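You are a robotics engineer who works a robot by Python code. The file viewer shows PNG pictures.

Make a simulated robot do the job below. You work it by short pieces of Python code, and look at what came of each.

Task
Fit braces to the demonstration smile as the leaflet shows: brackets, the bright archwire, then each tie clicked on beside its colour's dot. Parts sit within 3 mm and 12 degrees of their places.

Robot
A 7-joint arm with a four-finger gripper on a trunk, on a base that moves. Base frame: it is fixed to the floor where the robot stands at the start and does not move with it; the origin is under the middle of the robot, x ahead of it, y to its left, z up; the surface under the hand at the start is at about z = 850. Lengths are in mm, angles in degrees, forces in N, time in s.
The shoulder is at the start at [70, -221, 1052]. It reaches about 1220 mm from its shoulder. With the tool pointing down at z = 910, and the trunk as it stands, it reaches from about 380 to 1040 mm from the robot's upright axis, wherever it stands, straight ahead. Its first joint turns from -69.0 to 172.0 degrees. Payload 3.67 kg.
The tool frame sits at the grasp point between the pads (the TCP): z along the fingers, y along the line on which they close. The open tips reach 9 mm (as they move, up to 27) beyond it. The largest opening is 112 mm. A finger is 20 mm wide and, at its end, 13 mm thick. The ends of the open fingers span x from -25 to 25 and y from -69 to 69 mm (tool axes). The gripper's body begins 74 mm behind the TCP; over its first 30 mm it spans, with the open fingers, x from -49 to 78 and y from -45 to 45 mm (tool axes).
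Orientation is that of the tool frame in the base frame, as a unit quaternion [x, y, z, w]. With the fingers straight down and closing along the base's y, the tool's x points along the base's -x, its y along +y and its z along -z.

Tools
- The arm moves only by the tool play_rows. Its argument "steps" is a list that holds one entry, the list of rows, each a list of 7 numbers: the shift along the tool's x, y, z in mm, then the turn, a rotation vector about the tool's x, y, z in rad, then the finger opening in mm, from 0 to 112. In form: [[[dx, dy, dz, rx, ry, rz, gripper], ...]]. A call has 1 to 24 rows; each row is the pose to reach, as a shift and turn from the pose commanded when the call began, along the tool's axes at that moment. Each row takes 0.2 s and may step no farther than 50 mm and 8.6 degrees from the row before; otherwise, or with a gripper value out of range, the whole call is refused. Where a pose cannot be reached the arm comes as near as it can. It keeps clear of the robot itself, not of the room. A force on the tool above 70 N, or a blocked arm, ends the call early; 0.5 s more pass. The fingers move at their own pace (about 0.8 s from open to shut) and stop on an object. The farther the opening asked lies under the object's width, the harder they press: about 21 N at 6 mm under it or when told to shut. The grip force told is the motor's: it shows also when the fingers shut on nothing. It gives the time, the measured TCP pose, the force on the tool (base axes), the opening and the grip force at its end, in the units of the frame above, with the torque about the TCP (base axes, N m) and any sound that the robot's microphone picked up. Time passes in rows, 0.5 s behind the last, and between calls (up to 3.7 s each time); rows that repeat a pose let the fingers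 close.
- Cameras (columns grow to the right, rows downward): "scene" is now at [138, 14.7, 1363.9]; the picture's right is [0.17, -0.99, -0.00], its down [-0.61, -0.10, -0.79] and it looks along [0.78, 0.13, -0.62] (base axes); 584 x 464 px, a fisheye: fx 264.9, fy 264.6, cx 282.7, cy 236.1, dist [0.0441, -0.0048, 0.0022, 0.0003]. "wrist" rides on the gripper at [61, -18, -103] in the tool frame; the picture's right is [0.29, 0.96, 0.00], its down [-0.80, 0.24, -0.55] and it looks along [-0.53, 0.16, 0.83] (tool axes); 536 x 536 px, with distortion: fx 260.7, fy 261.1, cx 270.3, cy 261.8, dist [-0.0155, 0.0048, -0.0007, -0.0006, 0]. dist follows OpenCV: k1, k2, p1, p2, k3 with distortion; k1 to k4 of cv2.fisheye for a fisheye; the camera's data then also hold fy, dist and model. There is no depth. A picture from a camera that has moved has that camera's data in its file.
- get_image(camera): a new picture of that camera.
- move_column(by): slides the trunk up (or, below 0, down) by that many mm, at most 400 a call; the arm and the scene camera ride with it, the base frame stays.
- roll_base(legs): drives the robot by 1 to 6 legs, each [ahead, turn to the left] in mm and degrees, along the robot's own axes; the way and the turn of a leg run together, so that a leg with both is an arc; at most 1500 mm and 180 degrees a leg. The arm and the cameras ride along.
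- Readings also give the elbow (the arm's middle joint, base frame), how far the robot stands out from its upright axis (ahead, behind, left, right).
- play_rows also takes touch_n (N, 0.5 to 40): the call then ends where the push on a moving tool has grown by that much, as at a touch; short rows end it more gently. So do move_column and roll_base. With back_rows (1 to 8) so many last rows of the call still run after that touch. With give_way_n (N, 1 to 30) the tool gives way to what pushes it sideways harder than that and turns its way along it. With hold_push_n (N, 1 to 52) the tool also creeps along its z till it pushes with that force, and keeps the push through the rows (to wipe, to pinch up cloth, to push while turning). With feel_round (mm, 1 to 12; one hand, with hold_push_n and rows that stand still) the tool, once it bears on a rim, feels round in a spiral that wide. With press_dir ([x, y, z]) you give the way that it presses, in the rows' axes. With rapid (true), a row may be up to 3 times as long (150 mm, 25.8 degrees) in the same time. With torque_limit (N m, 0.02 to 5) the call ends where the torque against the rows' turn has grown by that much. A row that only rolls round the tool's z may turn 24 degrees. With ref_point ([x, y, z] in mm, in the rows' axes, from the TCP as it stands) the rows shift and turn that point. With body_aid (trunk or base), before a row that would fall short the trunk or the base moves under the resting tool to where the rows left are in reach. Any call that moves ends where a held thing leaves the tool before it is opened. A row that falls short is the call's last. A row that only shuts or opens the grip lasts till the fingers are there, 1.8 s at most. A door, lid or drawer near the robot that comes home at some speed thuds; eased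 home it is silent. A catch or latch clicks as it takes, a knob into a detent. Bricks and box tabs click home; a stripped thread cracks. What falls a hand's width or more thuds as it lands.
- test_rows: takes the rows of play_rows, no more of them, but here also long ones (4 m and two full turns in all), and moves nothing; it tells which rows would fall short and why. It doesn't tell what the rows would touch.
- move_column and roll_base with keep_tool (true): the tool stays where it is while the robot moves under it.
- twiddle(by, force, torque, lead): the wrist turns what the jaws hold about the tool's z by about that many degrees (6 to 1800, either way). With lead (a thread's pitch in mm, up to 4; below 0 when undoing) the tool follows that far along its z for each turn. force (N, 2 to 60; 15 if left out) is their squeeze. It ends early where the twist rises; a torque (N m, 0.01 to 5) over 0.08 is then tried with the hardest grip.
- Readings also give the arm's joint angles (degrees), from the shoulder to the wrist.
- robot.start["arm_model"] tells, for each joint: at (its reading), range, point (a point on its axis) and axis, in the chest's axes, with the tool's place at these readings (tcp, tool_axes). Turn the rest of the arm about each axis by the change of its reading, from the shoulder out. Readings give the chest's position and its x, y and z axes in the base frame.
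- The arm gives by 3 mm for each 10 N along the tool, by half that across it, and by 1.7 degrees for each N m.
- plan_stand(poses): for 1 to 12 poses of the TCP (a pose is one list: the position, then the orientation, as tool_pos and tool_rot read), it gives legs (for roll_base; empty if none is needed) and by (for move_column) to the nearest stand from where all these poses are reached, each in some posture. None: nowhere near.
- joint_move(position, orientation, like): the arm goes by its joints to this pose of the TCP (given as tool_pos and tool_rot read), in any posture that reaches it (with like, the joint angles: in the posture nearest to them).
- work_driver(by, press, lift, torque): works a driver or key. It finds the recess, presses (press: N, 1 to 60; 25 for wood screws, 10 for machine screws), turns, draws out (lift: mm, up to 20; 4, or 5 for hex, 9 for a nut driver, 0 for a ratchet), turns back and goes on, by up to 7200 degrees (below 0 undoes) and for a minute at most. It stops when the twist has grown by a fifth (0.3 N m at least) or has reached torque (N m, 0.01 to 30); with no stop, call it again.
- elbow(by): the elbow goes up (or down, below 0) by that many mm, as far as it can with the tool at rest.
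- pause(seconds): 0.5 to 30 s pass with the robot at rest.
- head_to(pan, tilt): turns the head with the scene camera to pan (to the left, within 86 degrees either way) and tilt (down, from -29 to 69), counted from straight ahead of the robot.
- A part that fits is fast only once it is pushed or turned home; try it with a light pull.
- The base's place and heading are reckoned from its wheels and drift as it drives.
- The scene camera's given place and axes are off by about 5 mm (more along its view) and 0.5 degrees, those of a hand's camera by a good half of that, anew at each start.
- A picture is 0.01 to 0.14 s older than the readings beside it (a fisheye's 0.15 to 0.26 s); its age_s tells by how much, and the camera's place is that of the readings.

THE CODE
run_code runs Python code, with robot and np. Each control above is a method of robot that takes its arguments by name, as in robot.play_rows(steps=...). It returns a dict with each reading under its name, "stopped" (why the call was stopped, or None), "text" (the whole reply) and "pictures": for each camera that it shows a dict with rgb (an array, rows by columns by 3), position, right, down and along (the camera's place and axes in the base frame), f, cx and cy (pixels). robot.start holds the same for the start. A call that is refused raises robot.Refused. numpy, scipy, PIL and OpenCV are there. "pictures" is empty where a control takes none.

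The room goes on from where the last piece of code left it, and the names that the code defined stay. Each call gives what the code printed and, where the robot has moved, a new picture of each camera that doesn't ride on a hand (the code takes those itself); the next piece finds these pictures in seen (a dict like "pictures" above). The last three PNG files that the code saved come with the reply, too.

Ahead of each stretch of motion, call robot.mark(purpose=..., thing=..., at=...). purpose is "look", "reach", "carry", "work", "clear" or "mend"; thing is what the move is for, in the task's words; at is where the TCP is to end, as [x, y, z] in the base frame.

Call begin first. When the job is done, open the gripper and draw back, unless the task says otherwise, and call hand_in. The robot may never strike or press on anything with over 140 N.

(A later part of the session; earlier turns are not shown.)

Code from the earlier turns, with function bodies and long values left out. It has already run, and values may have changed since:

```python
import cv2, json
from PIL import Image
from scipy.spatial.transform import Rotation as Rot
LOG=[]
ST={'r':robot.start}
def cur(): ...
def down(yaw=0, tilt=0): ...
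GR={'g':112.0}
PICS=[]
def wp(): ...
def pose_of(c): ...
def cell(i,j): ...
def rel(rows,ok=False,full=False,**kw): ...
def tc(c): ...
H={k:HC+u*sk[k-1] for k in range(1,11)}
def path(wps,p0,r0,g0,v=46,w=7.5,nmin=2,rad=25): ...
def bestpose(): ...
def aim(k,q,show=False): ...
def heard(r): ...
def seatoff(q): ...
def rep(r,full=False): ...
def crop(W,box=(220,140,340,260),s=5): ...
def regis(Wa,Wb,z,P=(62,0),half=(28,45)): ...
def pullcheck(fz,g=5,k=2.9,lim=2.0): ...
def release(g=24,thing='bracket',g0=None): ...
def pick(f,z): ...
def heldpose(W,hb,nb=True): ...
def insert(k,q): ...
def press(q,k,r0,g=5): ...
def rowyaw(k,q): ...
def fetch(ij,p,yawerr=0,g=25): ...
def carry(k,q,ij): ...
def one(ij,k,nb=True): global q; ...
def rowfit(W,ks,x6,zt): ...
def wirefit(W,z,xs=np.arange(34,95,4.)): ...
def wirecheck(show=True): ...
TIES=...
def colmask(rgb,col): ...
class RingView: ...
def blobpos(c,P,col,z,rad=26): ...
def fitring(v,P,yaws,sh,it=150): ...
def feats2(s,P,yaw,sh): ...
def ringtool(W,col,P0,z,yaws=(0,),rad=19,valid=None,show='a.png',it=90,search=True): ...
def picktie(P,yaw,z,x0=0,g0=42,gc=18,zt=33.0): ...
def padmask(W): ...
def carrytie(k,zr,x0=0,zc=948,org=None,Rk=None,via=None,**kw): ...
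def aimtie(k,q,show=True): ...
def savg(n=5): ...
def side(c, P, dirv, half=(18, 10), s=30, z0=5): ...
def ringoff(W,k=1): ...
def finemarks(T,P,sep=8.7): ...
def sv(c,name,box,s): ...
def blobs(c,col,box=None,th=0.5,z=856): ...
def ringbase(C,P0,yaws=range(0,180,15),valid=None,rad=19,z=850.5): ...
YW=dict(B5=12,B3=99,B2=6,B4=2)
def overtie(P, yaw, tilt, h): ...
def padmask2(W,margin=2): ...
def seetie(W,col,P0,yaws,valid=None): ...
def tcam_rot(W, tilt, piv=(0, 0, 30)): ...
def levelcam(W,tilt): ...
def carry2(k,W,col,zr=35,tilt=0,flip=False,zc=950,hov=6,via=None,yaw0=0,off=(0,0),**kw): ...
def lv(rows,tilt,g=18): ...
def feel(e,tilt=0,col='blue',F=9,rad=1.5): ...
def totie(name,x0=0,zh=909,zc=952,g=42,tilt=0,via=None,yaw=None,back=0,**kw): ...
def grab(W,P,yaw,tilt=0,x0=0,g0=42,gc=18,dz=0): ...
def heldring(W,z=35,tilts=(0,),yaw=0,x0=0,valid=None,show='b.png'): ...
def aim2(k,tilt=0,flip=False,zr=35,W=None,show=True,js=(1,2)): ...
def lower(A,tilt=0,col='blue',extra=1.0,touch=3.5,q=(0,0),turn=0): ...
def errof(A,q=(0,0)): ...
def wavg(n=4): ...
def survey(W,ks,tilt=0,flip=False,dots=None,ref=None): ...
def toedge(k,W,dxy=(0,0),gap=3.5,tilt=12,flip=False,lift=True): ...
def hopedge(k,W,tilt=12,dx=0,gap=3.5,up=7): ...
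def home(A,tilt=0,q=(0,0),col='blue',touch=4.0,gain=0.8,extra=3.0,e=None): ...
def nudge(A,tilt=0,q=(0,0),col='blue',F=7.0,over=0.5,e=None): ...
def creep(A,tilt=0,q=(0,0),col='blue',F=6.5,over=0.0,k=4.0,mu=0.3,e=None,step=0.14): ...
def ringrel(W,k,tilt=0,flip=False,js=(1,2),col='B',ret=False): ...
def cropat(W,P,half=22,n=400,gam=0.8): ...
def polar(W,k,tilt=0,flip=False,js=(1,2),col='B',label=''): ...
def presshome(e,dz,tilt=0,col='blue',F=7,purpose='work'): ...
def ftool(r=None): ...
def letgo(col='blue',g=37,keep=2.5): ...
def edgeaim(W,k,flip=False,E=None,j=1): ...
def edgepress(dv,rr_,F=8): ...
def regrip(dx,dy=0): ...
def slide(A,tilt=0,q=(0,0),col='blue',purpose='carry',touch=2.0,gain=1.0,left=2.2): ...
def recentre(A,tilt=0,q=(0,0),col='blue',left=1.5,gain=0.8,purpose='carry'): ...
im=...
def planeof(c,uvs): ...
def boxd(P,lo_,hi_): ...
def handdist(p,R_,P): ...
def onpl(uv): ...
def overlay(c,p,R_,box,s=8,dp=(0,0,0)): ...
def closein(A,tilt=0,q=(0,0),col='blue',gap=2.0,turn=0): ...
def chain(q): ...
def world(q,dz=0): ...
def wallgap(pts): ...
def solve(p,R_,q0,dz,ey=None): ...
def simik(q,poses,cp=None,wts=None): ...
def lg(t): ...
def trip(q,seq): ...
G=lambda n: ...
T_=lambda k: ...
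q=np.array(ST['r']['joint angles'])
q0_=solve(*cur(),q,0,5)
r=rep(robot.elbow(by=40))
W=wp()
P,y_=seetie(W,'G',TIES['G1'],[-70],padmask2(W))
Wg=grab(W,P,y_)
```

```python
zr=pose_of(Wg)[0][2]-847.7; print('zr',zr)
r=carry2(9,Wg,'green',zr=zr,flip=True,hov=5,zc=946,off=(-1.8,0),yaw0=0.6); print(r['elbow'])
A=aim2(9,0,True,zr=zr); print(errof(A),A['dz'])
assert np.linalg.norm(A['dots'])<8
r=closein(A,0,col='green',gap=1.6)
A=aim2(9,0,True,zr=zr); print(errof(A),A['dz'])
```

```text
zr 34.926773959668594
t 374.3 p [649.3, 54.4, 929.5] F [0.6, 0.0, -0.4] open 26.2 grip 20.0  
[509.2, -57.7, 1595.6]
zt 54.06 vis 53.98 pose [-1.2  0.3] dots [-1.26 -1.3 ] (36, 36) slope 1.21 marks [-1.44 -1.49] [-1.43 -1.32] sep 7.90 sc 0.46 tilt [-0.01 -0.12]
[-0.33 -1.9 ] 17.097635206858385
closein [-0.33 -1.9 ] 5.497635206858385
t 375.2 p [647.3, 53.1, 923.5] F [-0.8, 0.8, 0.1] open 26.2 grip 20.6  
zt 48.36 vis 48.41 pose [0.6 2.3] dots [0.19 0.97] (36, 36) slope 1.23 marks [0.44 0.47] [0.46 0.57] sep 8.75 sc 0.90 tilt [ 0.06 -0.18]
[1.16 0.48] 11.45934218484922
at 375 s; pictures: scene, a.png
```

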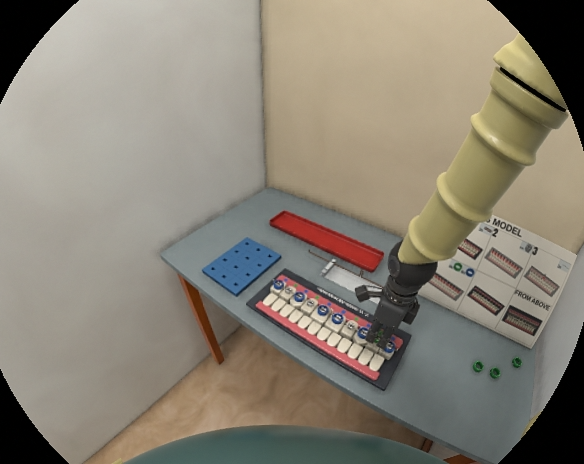

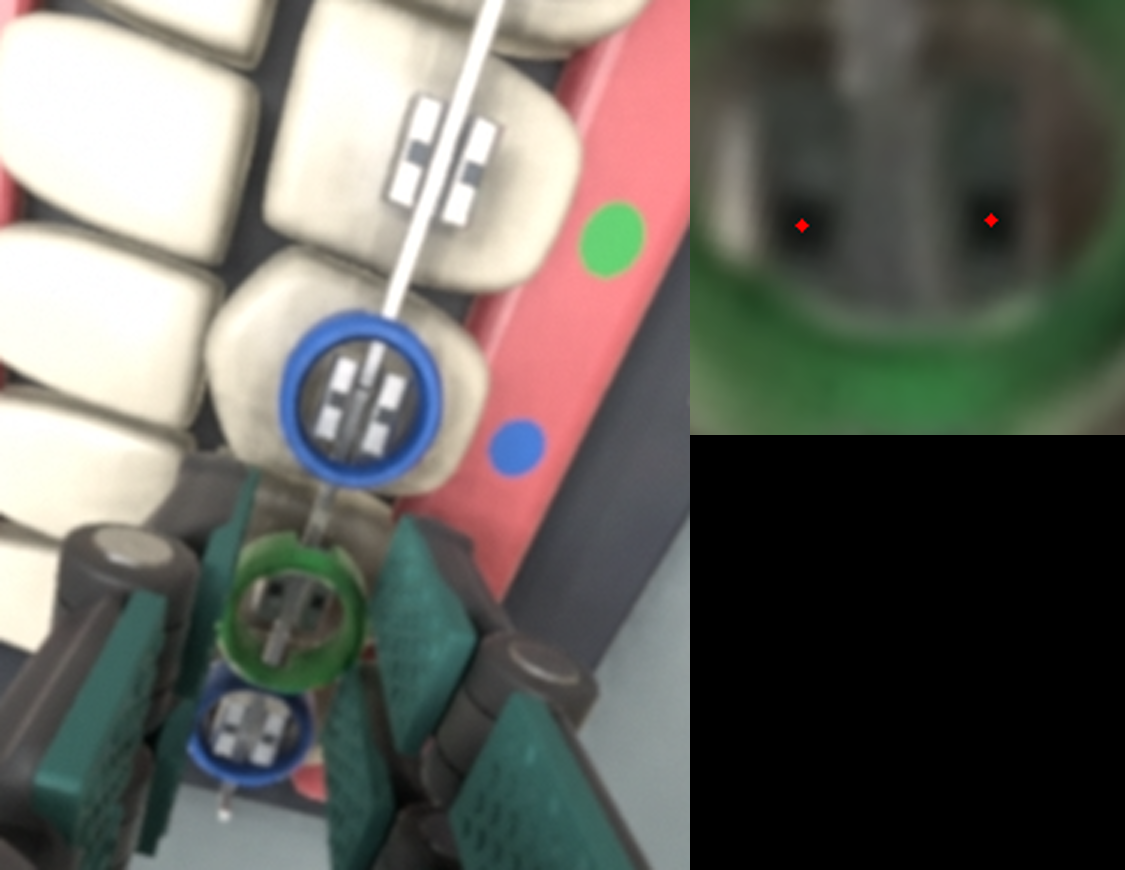

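```python
r=slide(A,0,col='green',gain=0.7,left=1.7,touch=2.5)
A=aim2(9,0,True,zr=zr); print(errof(A),A['dz'],ftool())
```

```text
e [0.81 0.33] dz 11.45934218484922
t 377.5 p [646.5, 55.5, 913.2] F [0.3, 0.1, 0.0] open 26.2 grip 21.0  
zt 38.57 vis 38.27 pose [-1.5  3.9] dots [-1.44  1.43] (36, 36) slope 1.25 marks [-1.19  1.11] [-1.18  0.88] sep 8.88 sc 0.74 tilt [-0.01 -0.16]
[-0.48  0.94] 1.4963982899048887 [0.14 0.29 0.  ]
at 378 s; pictures: scene, a.png
```

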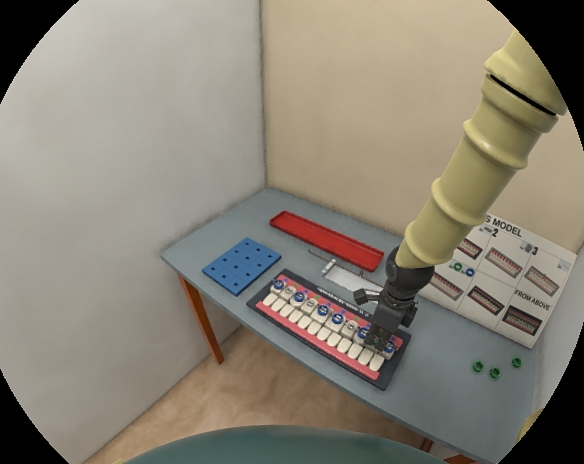

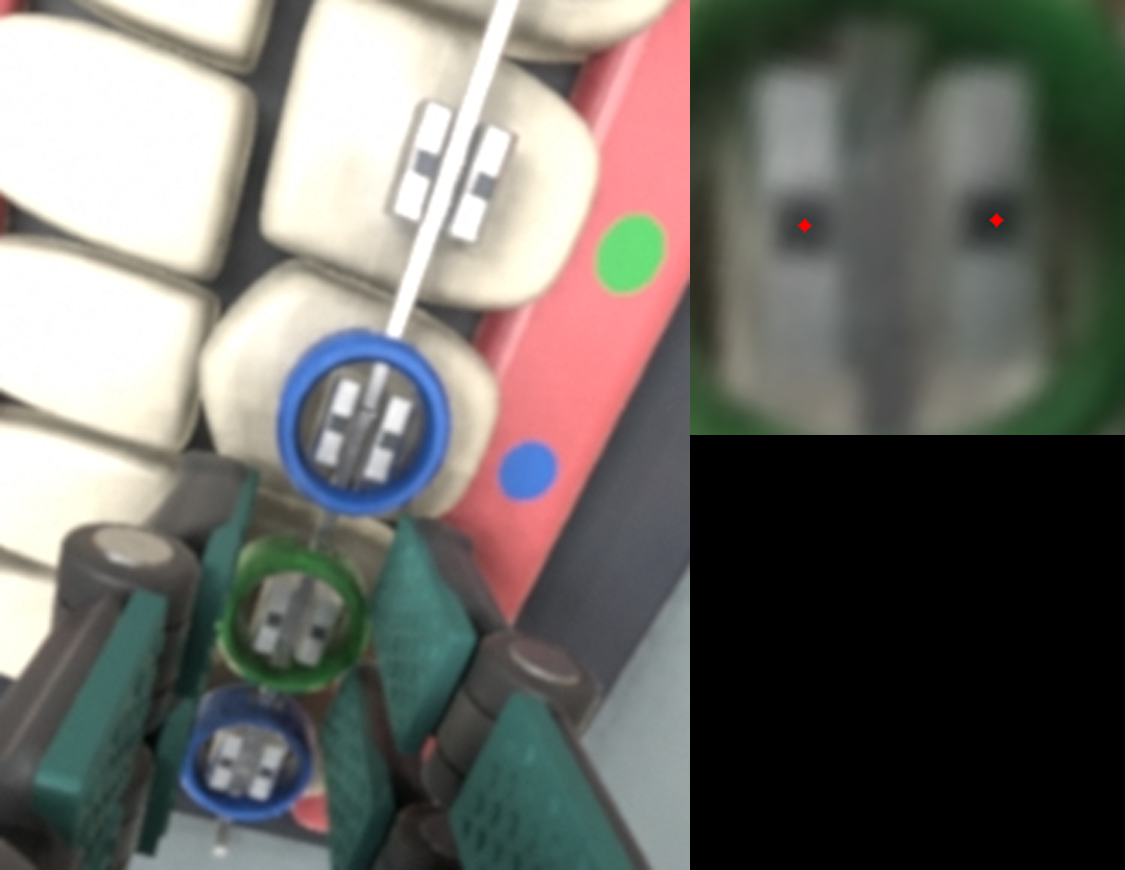

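```python
r=presshome([-0.35,0.8],A['dz'],0,col='green',F=6); print(ftool())
A=aim2(9,0,True,zr=zr); _=ringrel(PICS[-1],9,0,True,col='G')
```

```text
t 378.8 p [647.3, 54.6, 911.5] F [-1.15, 0.04, 6.65] open 26.2 grip 20.6  
[-0.1  -1.13 -6.65]
zt 36.57 vis 36.44 pose [-1.2  2.3] dots [-1.81  0.29] (36, 36) slope 1.28 marks [-1.43 -0.03] [-1.45 -0.24] sep 9.13 sc 0.70 tilt [ 0.01 -0.1 ]
k 9 open 26.2 marks [-1.44 -0.13 24.5 ] dots [-1.81  0.29] ring-marks [ 1.1  -0.16] 0.28
at 379 s; pictures: scene, a.png
```

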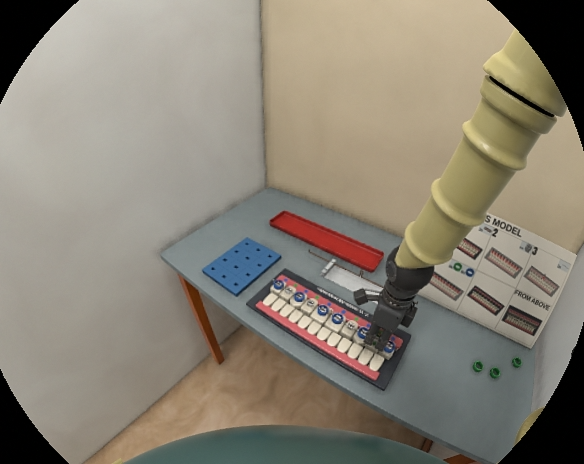

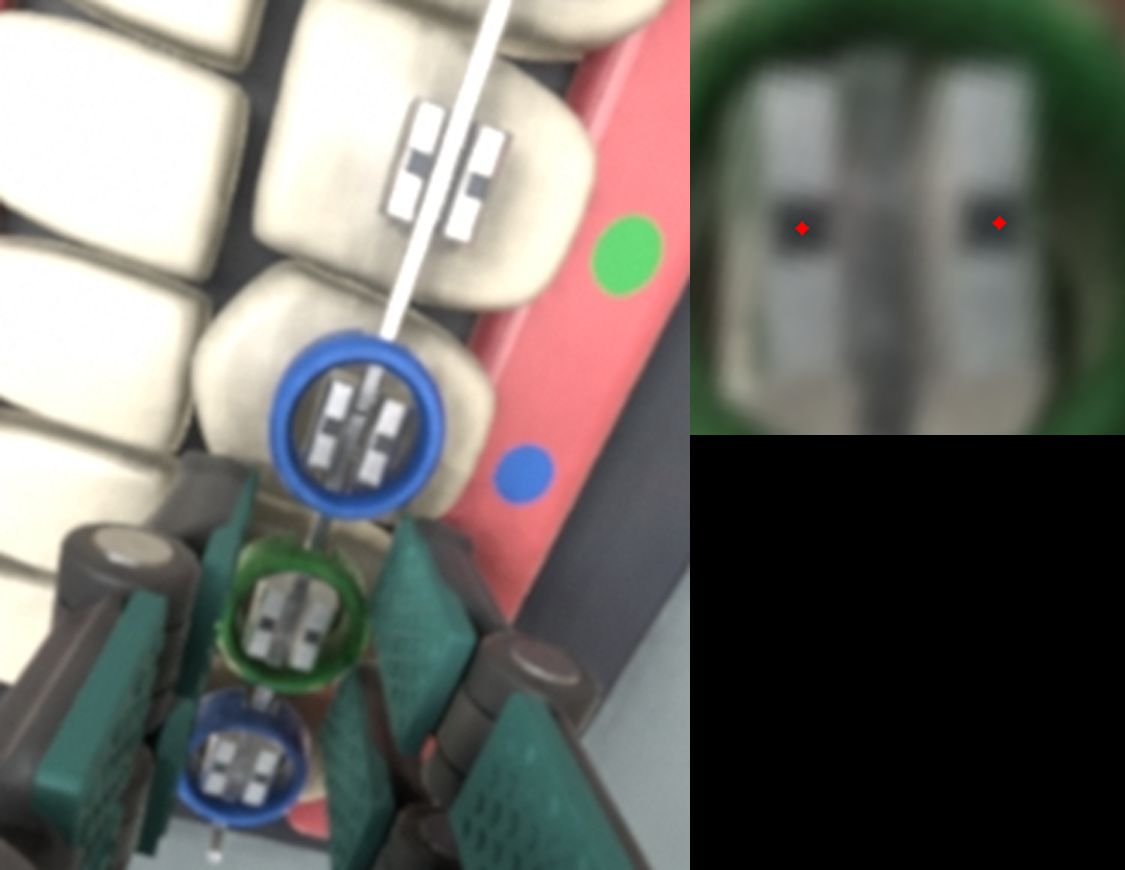

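```python
def liftclear(e,tilt=0,col='green',h=2.0):
    f=ftool(); e=np.array(e)+f[:2]/3.6; z=f[2]/3.2
    robot.mark(purpose='mend',thing=col+' tie',at=(cur()[0]+[0,0,h]).round(1).tolist())
    return rel(lv([(e[0]*0.8,e[1]*0.8,z*0.7),(e[0],e[1],z-h*0.5),(e[0],e[1],z-h)],tilt,GR['g']))
r=liftclear([-0.55,0.0])
A=aim2(9,0,True,zr=zr); print(errof(A),A['dz'],ftool())
```

```text
t 379.8 p [647.7, 55.6, 913.2] F [-0.4, 0.1, 0.5] open 26.2 grip 20.0  
zt 38.24 vis 38.12 pose [-2.1  2.4] dots [-2.05  0.58] (36, 36) slope 1.28 marks [-1.67  0.45] [-1.63  0.15] sep 9.00 sc 0.67 tilt [ 0.04 -0.15]
[-0.99  0.21] 1.2563900790268576 [ 0.05 -0.41 -0.5 ]
at 380 s; pictures: scene, a.png
```

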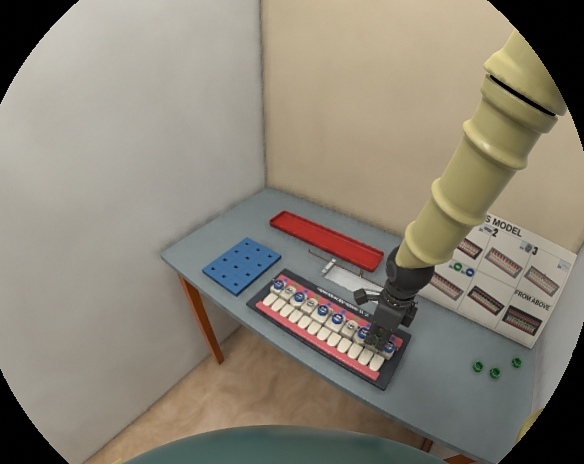

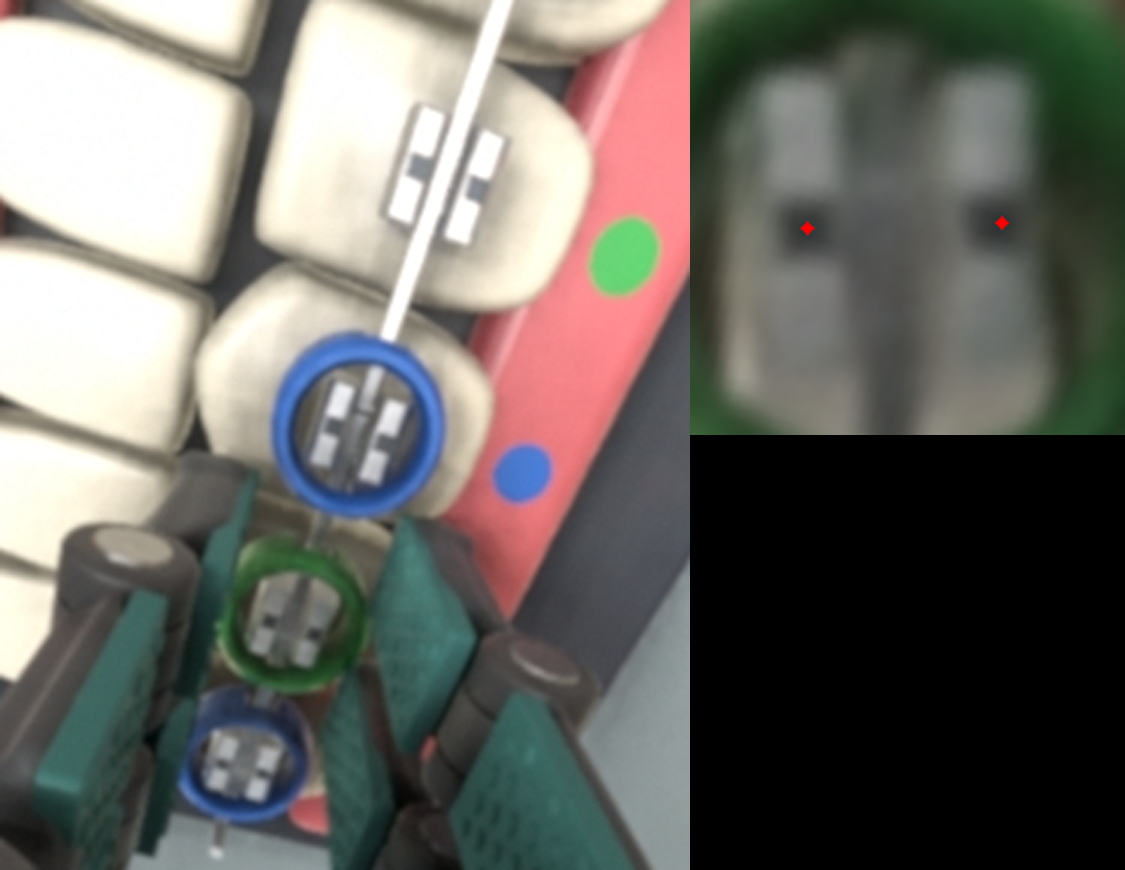

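```python
r=presshome([-0.8,0.15],1.7,0,col='green',F=6,purpose='mend'); print(ftool())
A=aim2(9,0,True,zr=zr); _=ringrel(PICS[-1],9,0,True,col='G')
```

```text
t 381.3 p [647.4, 53.3, 911.0] F [0.61, -1.21, 6.92] open 26.2 grip 20.2  
[-1.12  0.78 -6.92]
zt 36.62 vis 36.55 pose [-0.9  2.4] dots [-0.79  0.57] (36, 36) slope 1.21 marks [-0.48  0.32] [-0.51 -0.01] sep 9.25 sc 0.68 tilt [ 0.01 -0.1 ]
k 9 open 26.2 marks [-0.49  0.16 24.59] dots [-0.79  0.57] ring-marks [ 0.14 -0.33] 0.2
at 381 s; pictures: scene, a.png
```

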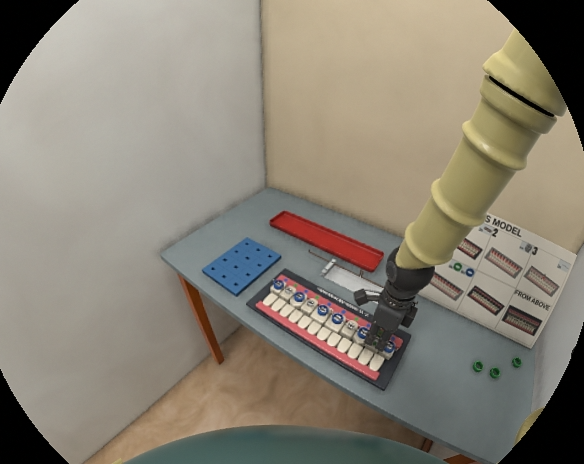

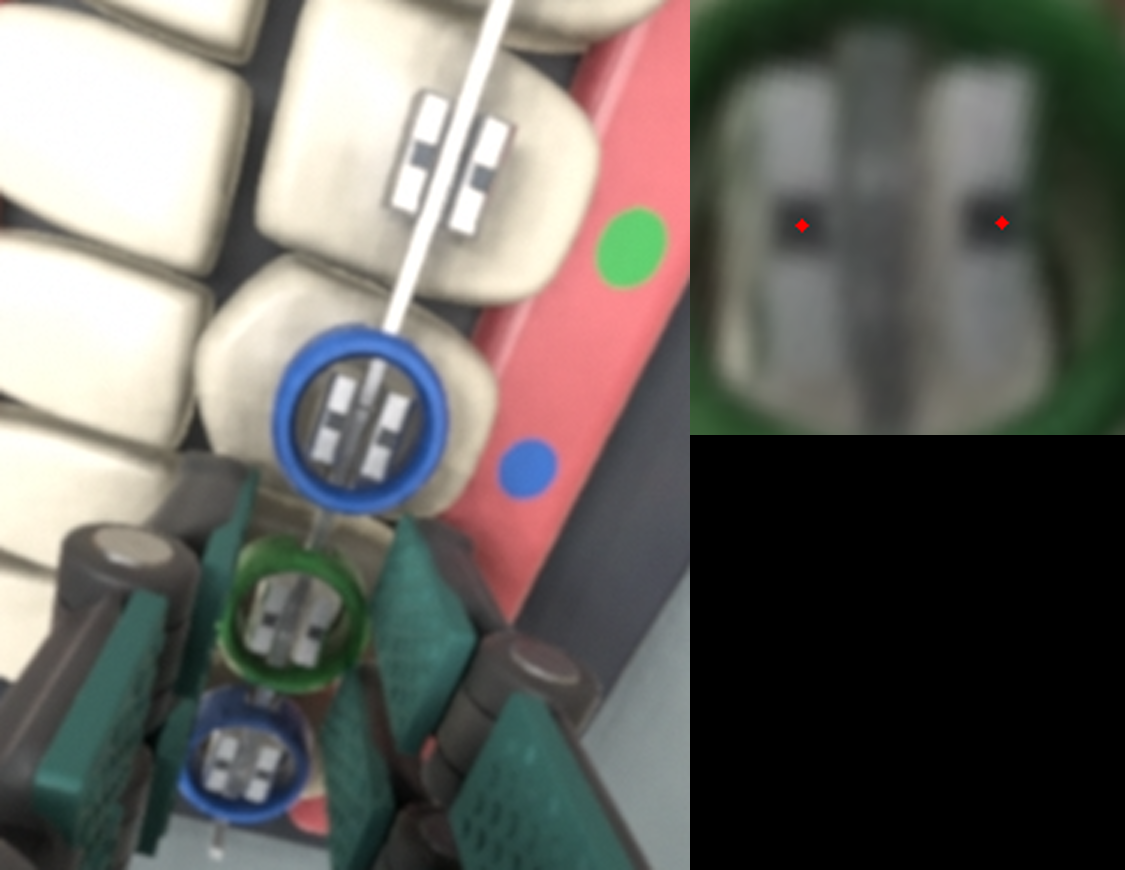

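```python
QM=np.array([-0.95,0.0]); QD=np.array([-1.25,0.55])
def errof(A,q=(0,0)):
    e=A['dots']-QD
    if A['sc']>0.35 and 8.3<A['sep']<9.4: e=0.3*e+0.7*(0.3*A['marks']+0.7*A['fine']-QM)
    return e-q
r=liftclear(errof(A),h=2.6)
A=aim2(9,0,True,zr=34.55); print(errof(A),A['dz'],ftool())
```

```text
t 382.2 p [648.8, 52.9, 912.1] F [-0.5, 1.8, -0.5] open 26.2 grip 20.6  
zt 38.07 vis 38.70 pose [-0.1  1.4] dots [-0.69 -0.51] (36, 36) slope 1.33 marks [-0.25 -0.57] [-0.26 -0.83] sep 8.88 sc 0.72 tilt [-0.02 -0.15]
[ 0.65 -0.84] 1.8303842649238646 [ 1.72 -0.72  0.5 ]
at 382 s; pictures: scene, a.png
```

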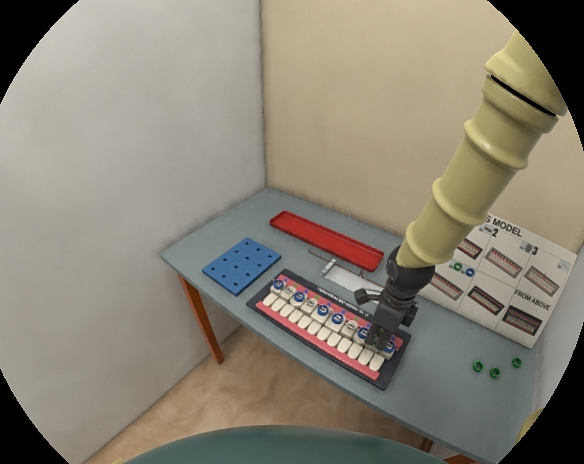

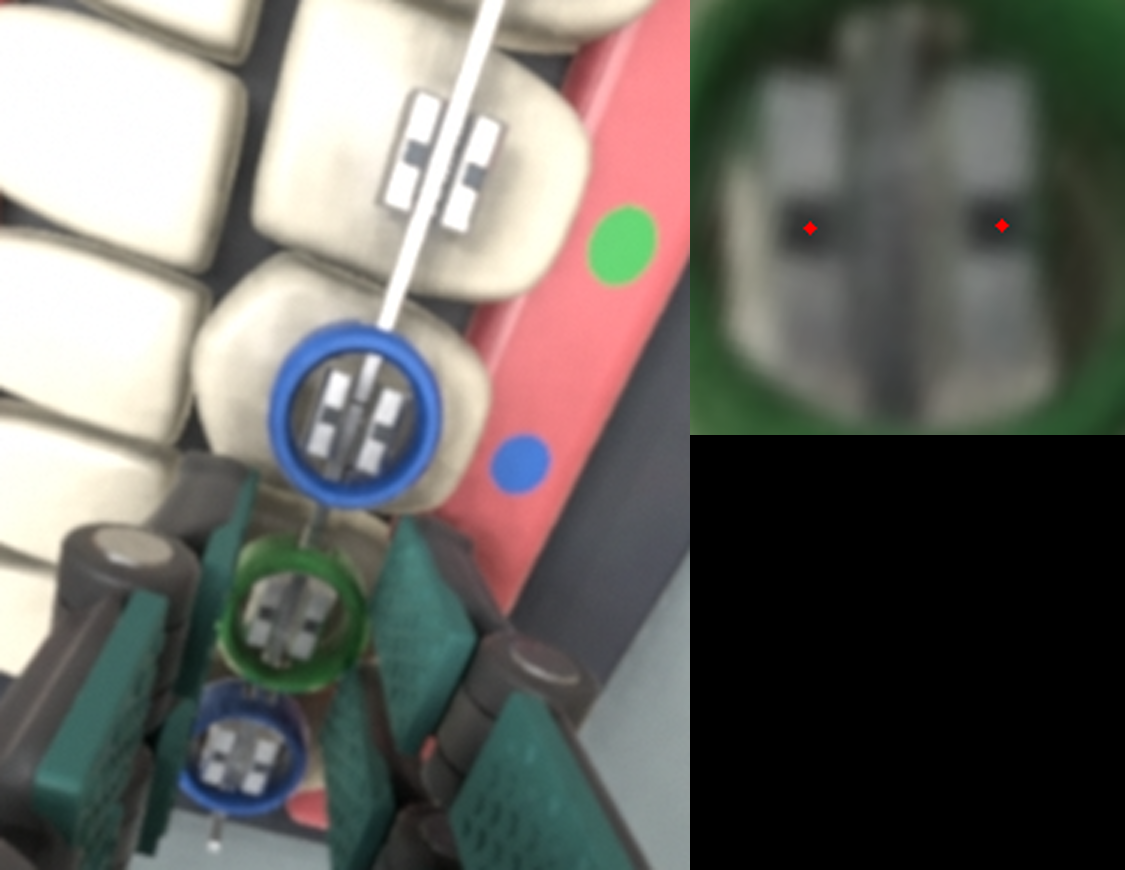

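```python
r=presshome([0.96,-0.75],1.85,0,col='green',F=7,purpose='mend'); print(ftool())
A=aim2(9,0,True,zr=34.55); _=ringrel(PICS[-1],9,0,True,col='G')
```

```text
t 383.5 p [648.0, 55.0, 912.4] F [-0.34, 0.14, 6.67] open 26.2 grip 20.7  
[ 0.1  -0.34 -6.67]
zt 36.84 vis 36.67 pose [-1.2  1.5] dots [-1.42  0.22] (36, 36) slope 1.25 marks [-1.17 -0.15] [-1.15 -0.32] sep 9.00 sc 0.67 tilt [ 0.01 -0.18]
k 9 open 26.2 marks [-1.16 -0.24 24.75] dots [-1.42  0.22] ring-marks [0.79 0.09] 0.21
at 384 s; pictures: scene, a.png
```

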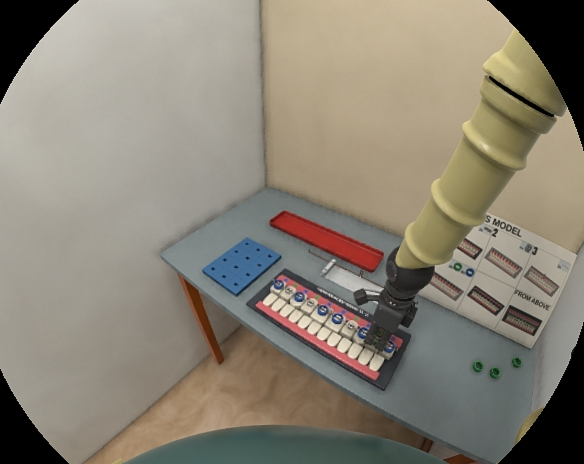

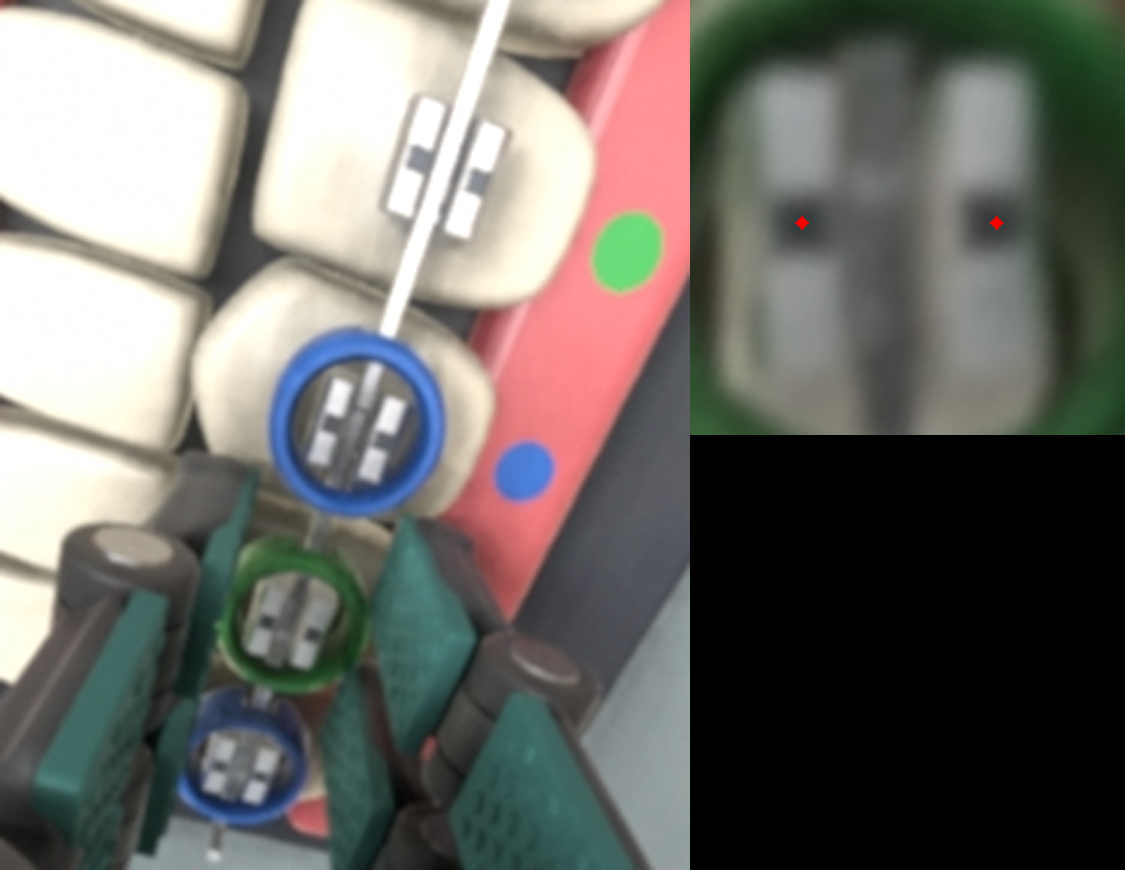

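```python
W=wavg(4); W['open']=26.2
A=aim2(9,0,True,zr=34.55,W=W)
im=ringrel(W,9,0,True,col='G'); Image.fromarray(cv2.resize(im,None,fx=2,fy=2)).save('b.png')
S=savg(4); Image.fromarray(np.clip(S['rgb'],0,255).astype(np.uint8)).resize((1168,928)).save('c.png')
print(ftool())
for l in LOG[-60:]:
    if l.get('heard'): print(l['clock'],l['tool_pos'],l.get('mean force',l['contact_force']),l['heard'])
```

```text
zt 36.84 vis 36.65 pose [-1.2  1.5] dots [-1.4  0.2] (36, 36) slope 1.28 marks [-1.15 -0.11] [-1.15 -0.33] sep 9.12 sc 0.69 tilt [ 0.01 -0.18]
Traceback (most recent call last):
  File "code215", line 2, in <module>
    A=aim2(9,0,True,zr=34.55,W=W)
  File "code133", line 27, in aim2
    b=cv2.resize(m['im'],(435,435),interpolation=cv2.INTER_CUBIC); Image.fromarray(np.hstack([a,np.vstack([b,b*0])])).save('a.png')
                                                                   ~~~~~~~~~~~~~~~^^^^^^^^^^^^^^^^^^^^^^^^^^^^^^^^^^^
TypeError: Cannot handle this data type: (1, 1, 3), <f4
at 384 s; pictures: none, as the robot has not moved
```

```python
W['rgb']=np.clip(W['rgb'],0,255).astype(np.uint8)
A=aim2(9,0,True,zr=34.55,W=W)
im=ringrel(W,9,0,True,col='G'); Image.fromarray(cv2.resize(im,None,fx=2,fy=2)).save('b.png')
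S=savg(4); Image.fromarray(np.clip(S['rgb'],0,255).astype(np.uint8)).resize((1168,928)).save('c.png')
print(ftool())
for l in LOG[-150:]:
    if l.get('heard'): print(l['clock'],l['tool_pos'],l.get('mean force',l['contact_force']),l['heard'])
```

```text
zt 36.84 vis 36.69 pose [-1.2  1.5] dots [-1.4   0.21] (36, 36) slope 1.28 marks [-1.22 -0.11] [-1.16 -0.32] sep 9.13 sc 0.70 tilt [ 0.01 -0.18]
k 9 open 26.2 marks [-1.19 -0.21 24.76] dots [-1.4   0.21] ring-marks [0.81 0.07] 0.19
[ 0.1  -0.34 -6.67]
140.0 [671.5, 224.6, 910.4] [1.43, -3.03, 11.38] snap
151.2 [677.1, 262.4, 908.5] [1.94, 0.72, 7.97] snap
161.3 [682.5, 299.4, 909.1] [1.45, -3.82, 10.98] snap
171.5 [689.2, 332.9, 908.8] [-1.35, -3.89, 10.87] snap
181.1 [694.1, 368.5, 907.1] [-0.88, -0.12, 7.57] snap
228.7 [693.4, 353.8, 906.8] [-0.6, -0.8, 0.6] pop, snap
234.4 [691.4, 352.6, 910.0] [0.58, -1.39, 0.3] pop
236.1 [690.7, 353.3, 908.7] [-0.42, 0.62, 5.94] snap
252.1 [681.7, 280.3, 911.7] [0.27, -0.08, 8.03] pop, snap
263.3 [674.6, 223.7, 922.5] [0.6, -1.0, 0.3] pop
266.2 [672.7, 221.7, 914.1] [1.2, -1.8, -1.1] snap
272.9 [660.1, 229.5, 921.3] [-0.1, 1.0, 1.4] snap
277.3 [670.6, 303.3, 921.0] [0.2, 0.4, 1.8] snap
281.9 [679.3, 365.7, 923.5] [-0.3, -0.8, 2.0] snap
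307.5 [664.1, 164.4, 913.7] [0.0, 0.8, -0.1] pop
308.7 [663.8, 164.3, 910.2] [-1.14, -4.17, 9.75] snap
313.9 [670.0, 208.9, 911.3] [0.42, -0.67, 0.03] pop
316.1 [670.6, 207.5, 910.7] [-0.63, -0.34, 8.72] snap
326.9 [647.9, 150.1, 920.9] [-0.4, -0.1, 1.4] snap
342.7 [653.8, 88.4, 912.1] [-1.3, -4.34, 9.82] snap
363.7 [642.7, 23.3, 913.0] [2.25, 1.09, 5.99] snap
at 384 s; pictures: a.png, b.png, c.png
```

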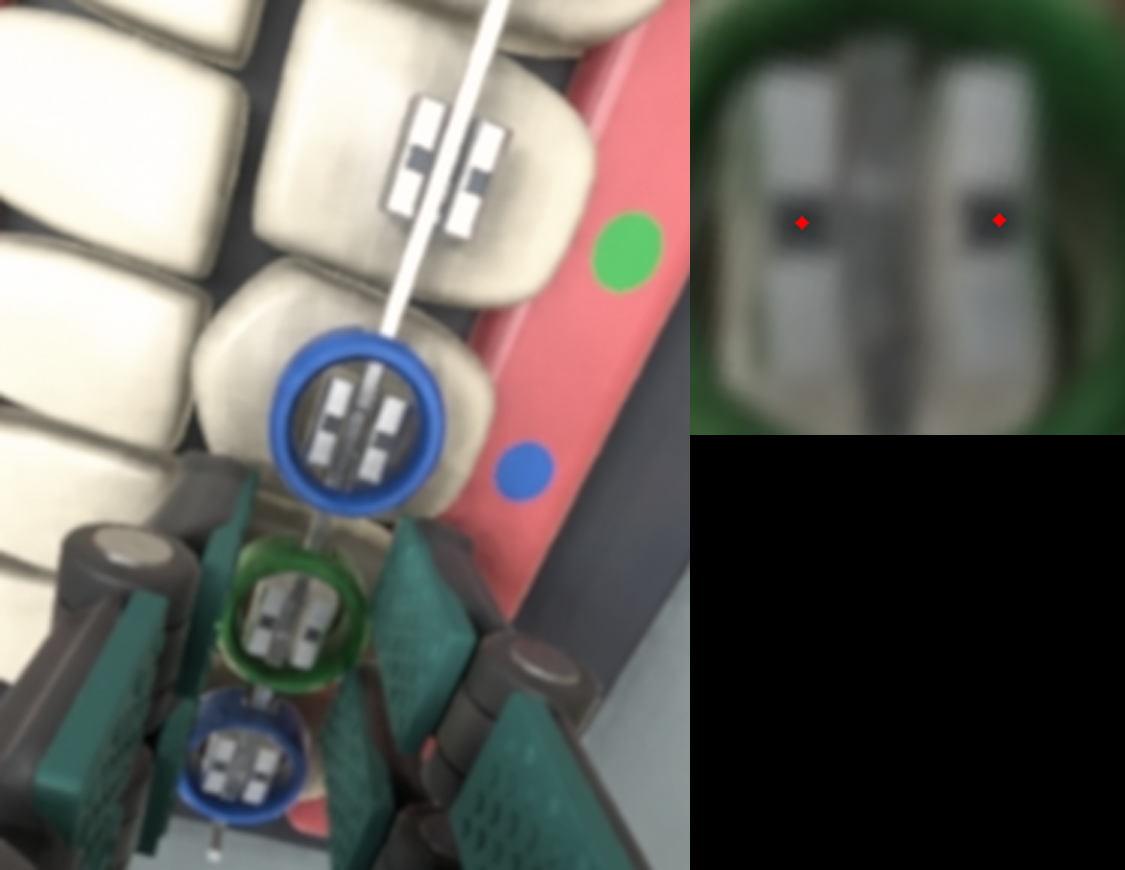

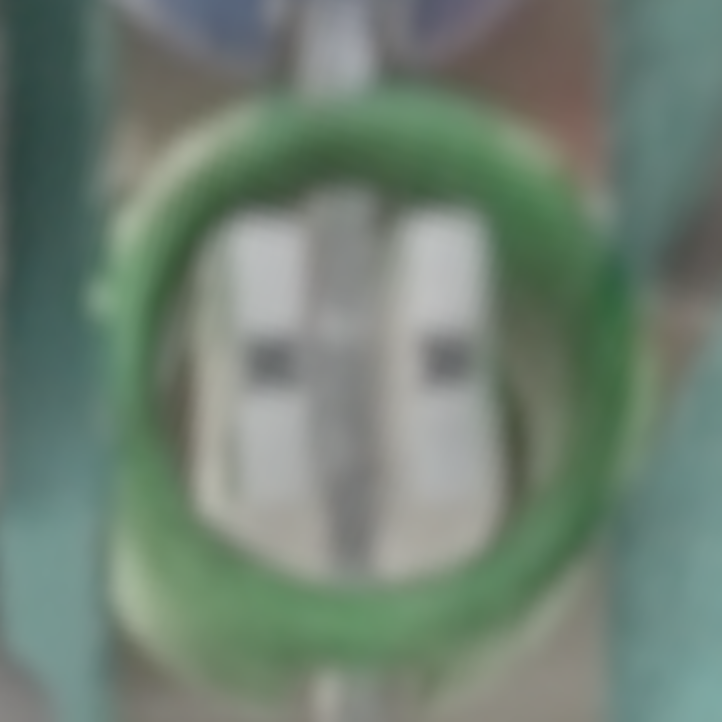

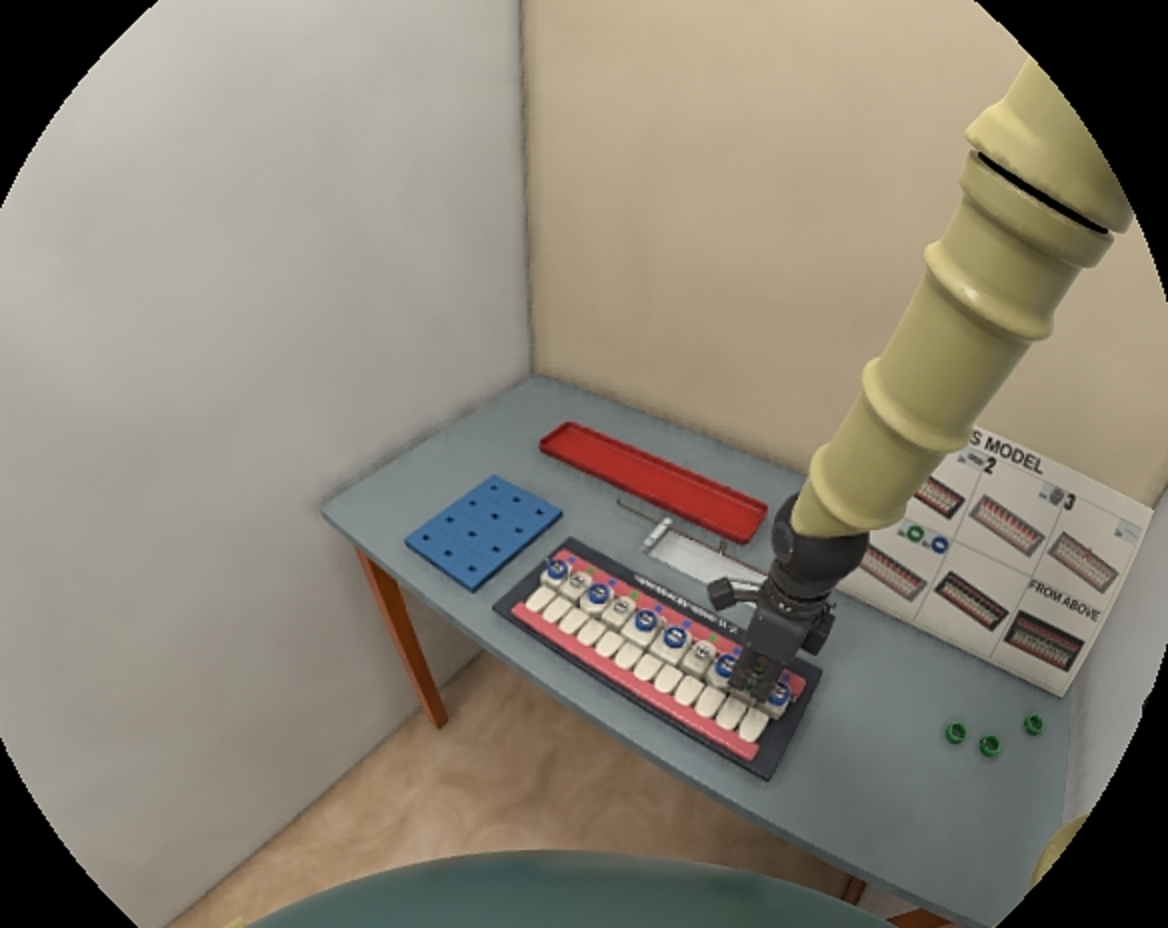

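```python
robot.mark(purpose='work',thing='green tie',at=cur()[0].round(1).tolist())
r=rel([(0,0,0.8,18),(0,0,1.5,18),(0,0,2.0,18),(0,0,2.0,18),(0,0,2.0,18)])
print(ftool())
W=wp(); A=aim2(9,0,True,zr=34.55,W=W); im=ringrel(W,9,0,True,col='G'); Image.fromarray(cv2.resize(im,None,fx=2,fy=2)).save('b.png')
```

```text
t 384.6 p [647.8, 55.1, 912.4] F [-0.42, 0.23, 10.09] open 26.2 grip 19.9  
[  0.18  -0.42 -10.09]
zt 36.84 vis 36.56 pose [-1.2  1.7] dots [-1.43  0.39] (36, 36) slope 1.26 marks [-1.18  0.08] [-1.16 -0.2 ] sep 9.13 sc 0.70 tilt [ 0.02 -0.19]
k 9 open 26.2 marks [-1.17 -0.06 24.7 ] dots [-1.43  0.39] ring-marks [ 0.83 -0.09] 0.26
at 385 s; pictures: scene, a.png, b.png
```

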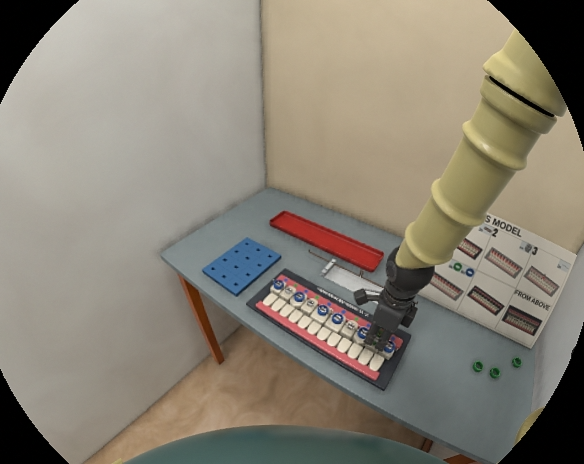

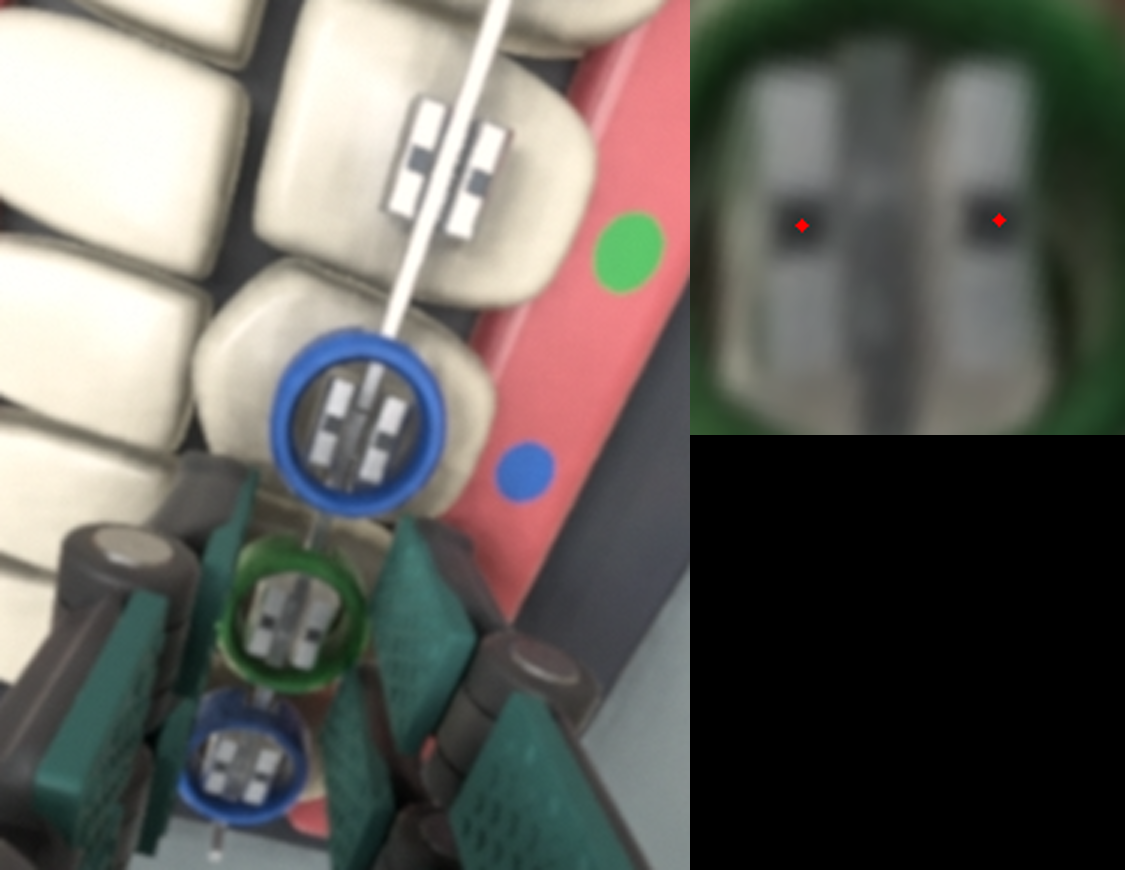

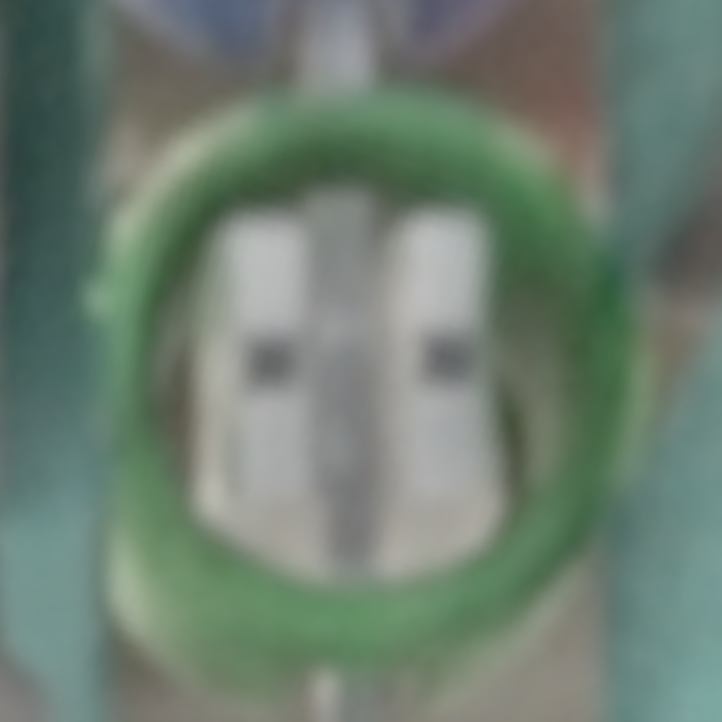

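```python
for l in LOG:
    if l['clock']>329:
        R_=Rot.from_quat(l['tool_rot']); 
        print(l['clock'],l['tool_pos'],np.round(R_.inv().apply(l.get('mean force',l['contact_force'])),1),l['opening'],l.get('heard',''),(l['stopped'] or '')[:20])
print(len(PICS), PICS[-1].keys())
for i,c in enumerate(PICS):
    if i>len(PICS)-45:
        p,r=pose_of(c); print(i,c.get('clock'),p.round(2),c.get('open'))
```

```text
330.4 [1103.1, 281.7, 911.3] [-0.5 -0.5  0. ] 41.5  
332.0 [1105.1, 281.2, 883.4] [ 0.1  0.4 -0.1] 27.7  
333.9 [1105.6, 281.0, 882.6] [-0.2 -0.3  0. ] 26.2  
337.6 [655.7, 90.2, 924.9] [-0.  -0.9 -0.4] 26.2  
338.4 [654.1, 90.7, 923.2] [-0.3  1.1  0.7] 26.2  
340.5 [652.0, 88.4, 916.4] [-1.8 -0.7  0.6] 26.2  
341.4 [653.4, 89.8, 914.1] [0.2 0.7 0.3] 26.2  
342.7 [653.8, 88.4, 912.1] [  4.2   0.7 -10. ] 26.2 snap 
343.4 [653.7, 89.3, 911.6] [-0.1 -0.1 -0.1] 37.2  
348.2 [985.8, 28.3, 910.7] [-0.6 -0.   0.2] 41.5  
350.1 [984.8, 19.2, 882.8] [-0.2  0.2  0.4] 38.0  
351.1 [983.1, 19.6, 883.6] [-0.3 -0.2 -0.3] 26.0  
354.2 [649.3, 23.1, 928.4] [-0.4  0.6 -0.3] 26.0  
355.2 [643.7, 24.3, 924.3] [-0.6  0.1  0.1] 26.0  
357.1 [641.9, 23.1, 923.7] [-1.6  2.2 -0.6] 26.0  stopped in row 7: th
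357.9 [644.1, 22.2, 924.2] [0.4 0.2 0.4] 26.0  
359.1 [644.8, 22.3, 922.9] [ 0.2 -0.3  0.4] 26.0  stopped in row 4: th
361.2 [644.5, 22.1, 919.3] [-0.1 -1.1  0.6] 26.0  stopped in row 8: th
362.4 [645.8, 22.8, 915.0] [ 0.8 -0.7 -0.2] 26.0  
363.7 [642.7, 23.3, 913.0] [ 0.6  2.  -6.1] 26.0 snap 
364.4 [642.4, 23.1, 911.1] [ 0.4 -1.  -0.6] 37.2  
366.8 [677.2, -78.4, 908.7] [ 0.1 -0.3 -0.5] 42.0  
368.5 [676.1, -77.6, 908.6] [-0.1 -0.4 -0.3] 42.0  
369.7 [676.2, -77.4, 909.0] [ 1.  -0.4  0.3] 42.6  
371.8 [673.0, -77.4, 882.3] [ 0.1 -0.3 -1.2] 26.2  
374.3 [649.3, 54.4, 929.5] [0.1 0.6 0.4] 26.2  
375.2 [647.3, 53.1, 923.5] [ 0.7 -0.9 -0.1] 26.2  
377.5 [646.5, 55.5, 913.2] [0.1 0.3 0. ] 26.2  
378.8 [647.3, 54.6, 911.5] [-0.1 -1.1 -6.7] 26.2  
379.8 [647.7, 55.6, 913.2] [ 0.  -0.4 -0.5] 26.2  
381.3 [647.4, 53.3, 911.0] [-1.1  0.8 -6.9] 26.2  
382.2 [648.8, 52.9, 912.1] [ 1.7 -0.7  0.5] 26.2  
383.5 [648.0, 55.0, 912.4] [ 0.1 -0.3 -6.7] 26.2  
384.6 [647.8, 55.1, 912.4] [  0.2  -0.4 -10.1] 26.2  
242 dict_keys(['position', 'right', 'down', 'along', 'f', 'cx', 'cy', 'fy', 'dist', 'model', 'age_s', 'rgb', 'tp', 'tr', 'open'])
198 None [659.07 228.16 921.07] 16.2
199 None [646.88 148.15 925.57] 16.2
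200 None [646.88 148.15 925.57] 16.2
201 None [647.78 151.1  921.5 ] 16.2
202 None [647.78 151.1  921.5 ] 16.2
203 None [647.78 151.1  921.5 ] 16.2
204 None [1102.29  281.94  911.32] 41.5
205 None [1104.23  281.12  883.81] 27.7
206 None [1105.08  280.81  883.01] 26.2
207 None [655.14  89.88 925.71] 26.2
208 None [653.84  91.49 923.69] 26.2
209 None [652.53  89.01 916.78] 26.2
210 None [653.33  89.45 914.62] 26.2
211 None [653.88  88.44 912.46] 26.2
212 None [653.3   89.46 912.35] 37.2
213 None [985.07  28.6  911.22] 41.5
214 None [984.08  19.08 883.23] 38.0
215 None [983.17  20.07 884.38] 26.0
216 None [648.45  24.05 929.41] 26.0
217 None [642.91  24.58 925.32] 26.0
218 None [641.66  24.01 923.58] 26.0
219 None [643.89  23.46 924.55] 26.0
220 None [644.51  22.36 923.15] 26.0
221 None [643.9   22.74 919.76] 26.0
222 None [645.07  22.85 915.95] 26.0
223 None [642.5   23.89 913.21] 26.0
224 None [642.43  23.21 911.75] 37.2
225 None [642.43  23.21 911.75] 37.2
226 None [676.51 -78.55 909.48] 42.0
227 None [676.13 -78.1  909.59] 42.6
228 None [673.36 -77.51 882.63] 26.2
229 None [649.2   54.57 929.36] 26.2
230 None [647.02  53.05 923.66] 26.2
231 None [645.72  55.3  913.87] 26.2
232 None [647.28  54.8  911.87] 26.2
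233 None [647.31  55.71 913.54] 26.2
234 None [647.19  54.51 911.92] 26.2
235 None [648.02  53.61 913.37] 26.2
236 None [648.07  54.74 912.14] 26.2
237 None [648.07  54.74 912.14] 26.2
238 None [648.07  54.74 912.14] 26.2
239 None [648.07  54.74 912.14] 26.2
240 None [648.07  54.74 912.14] 26.2
241 None [647.87  54.78 912.14] 26.2
at 385 s; pictures: none, as the robot has not moved
```

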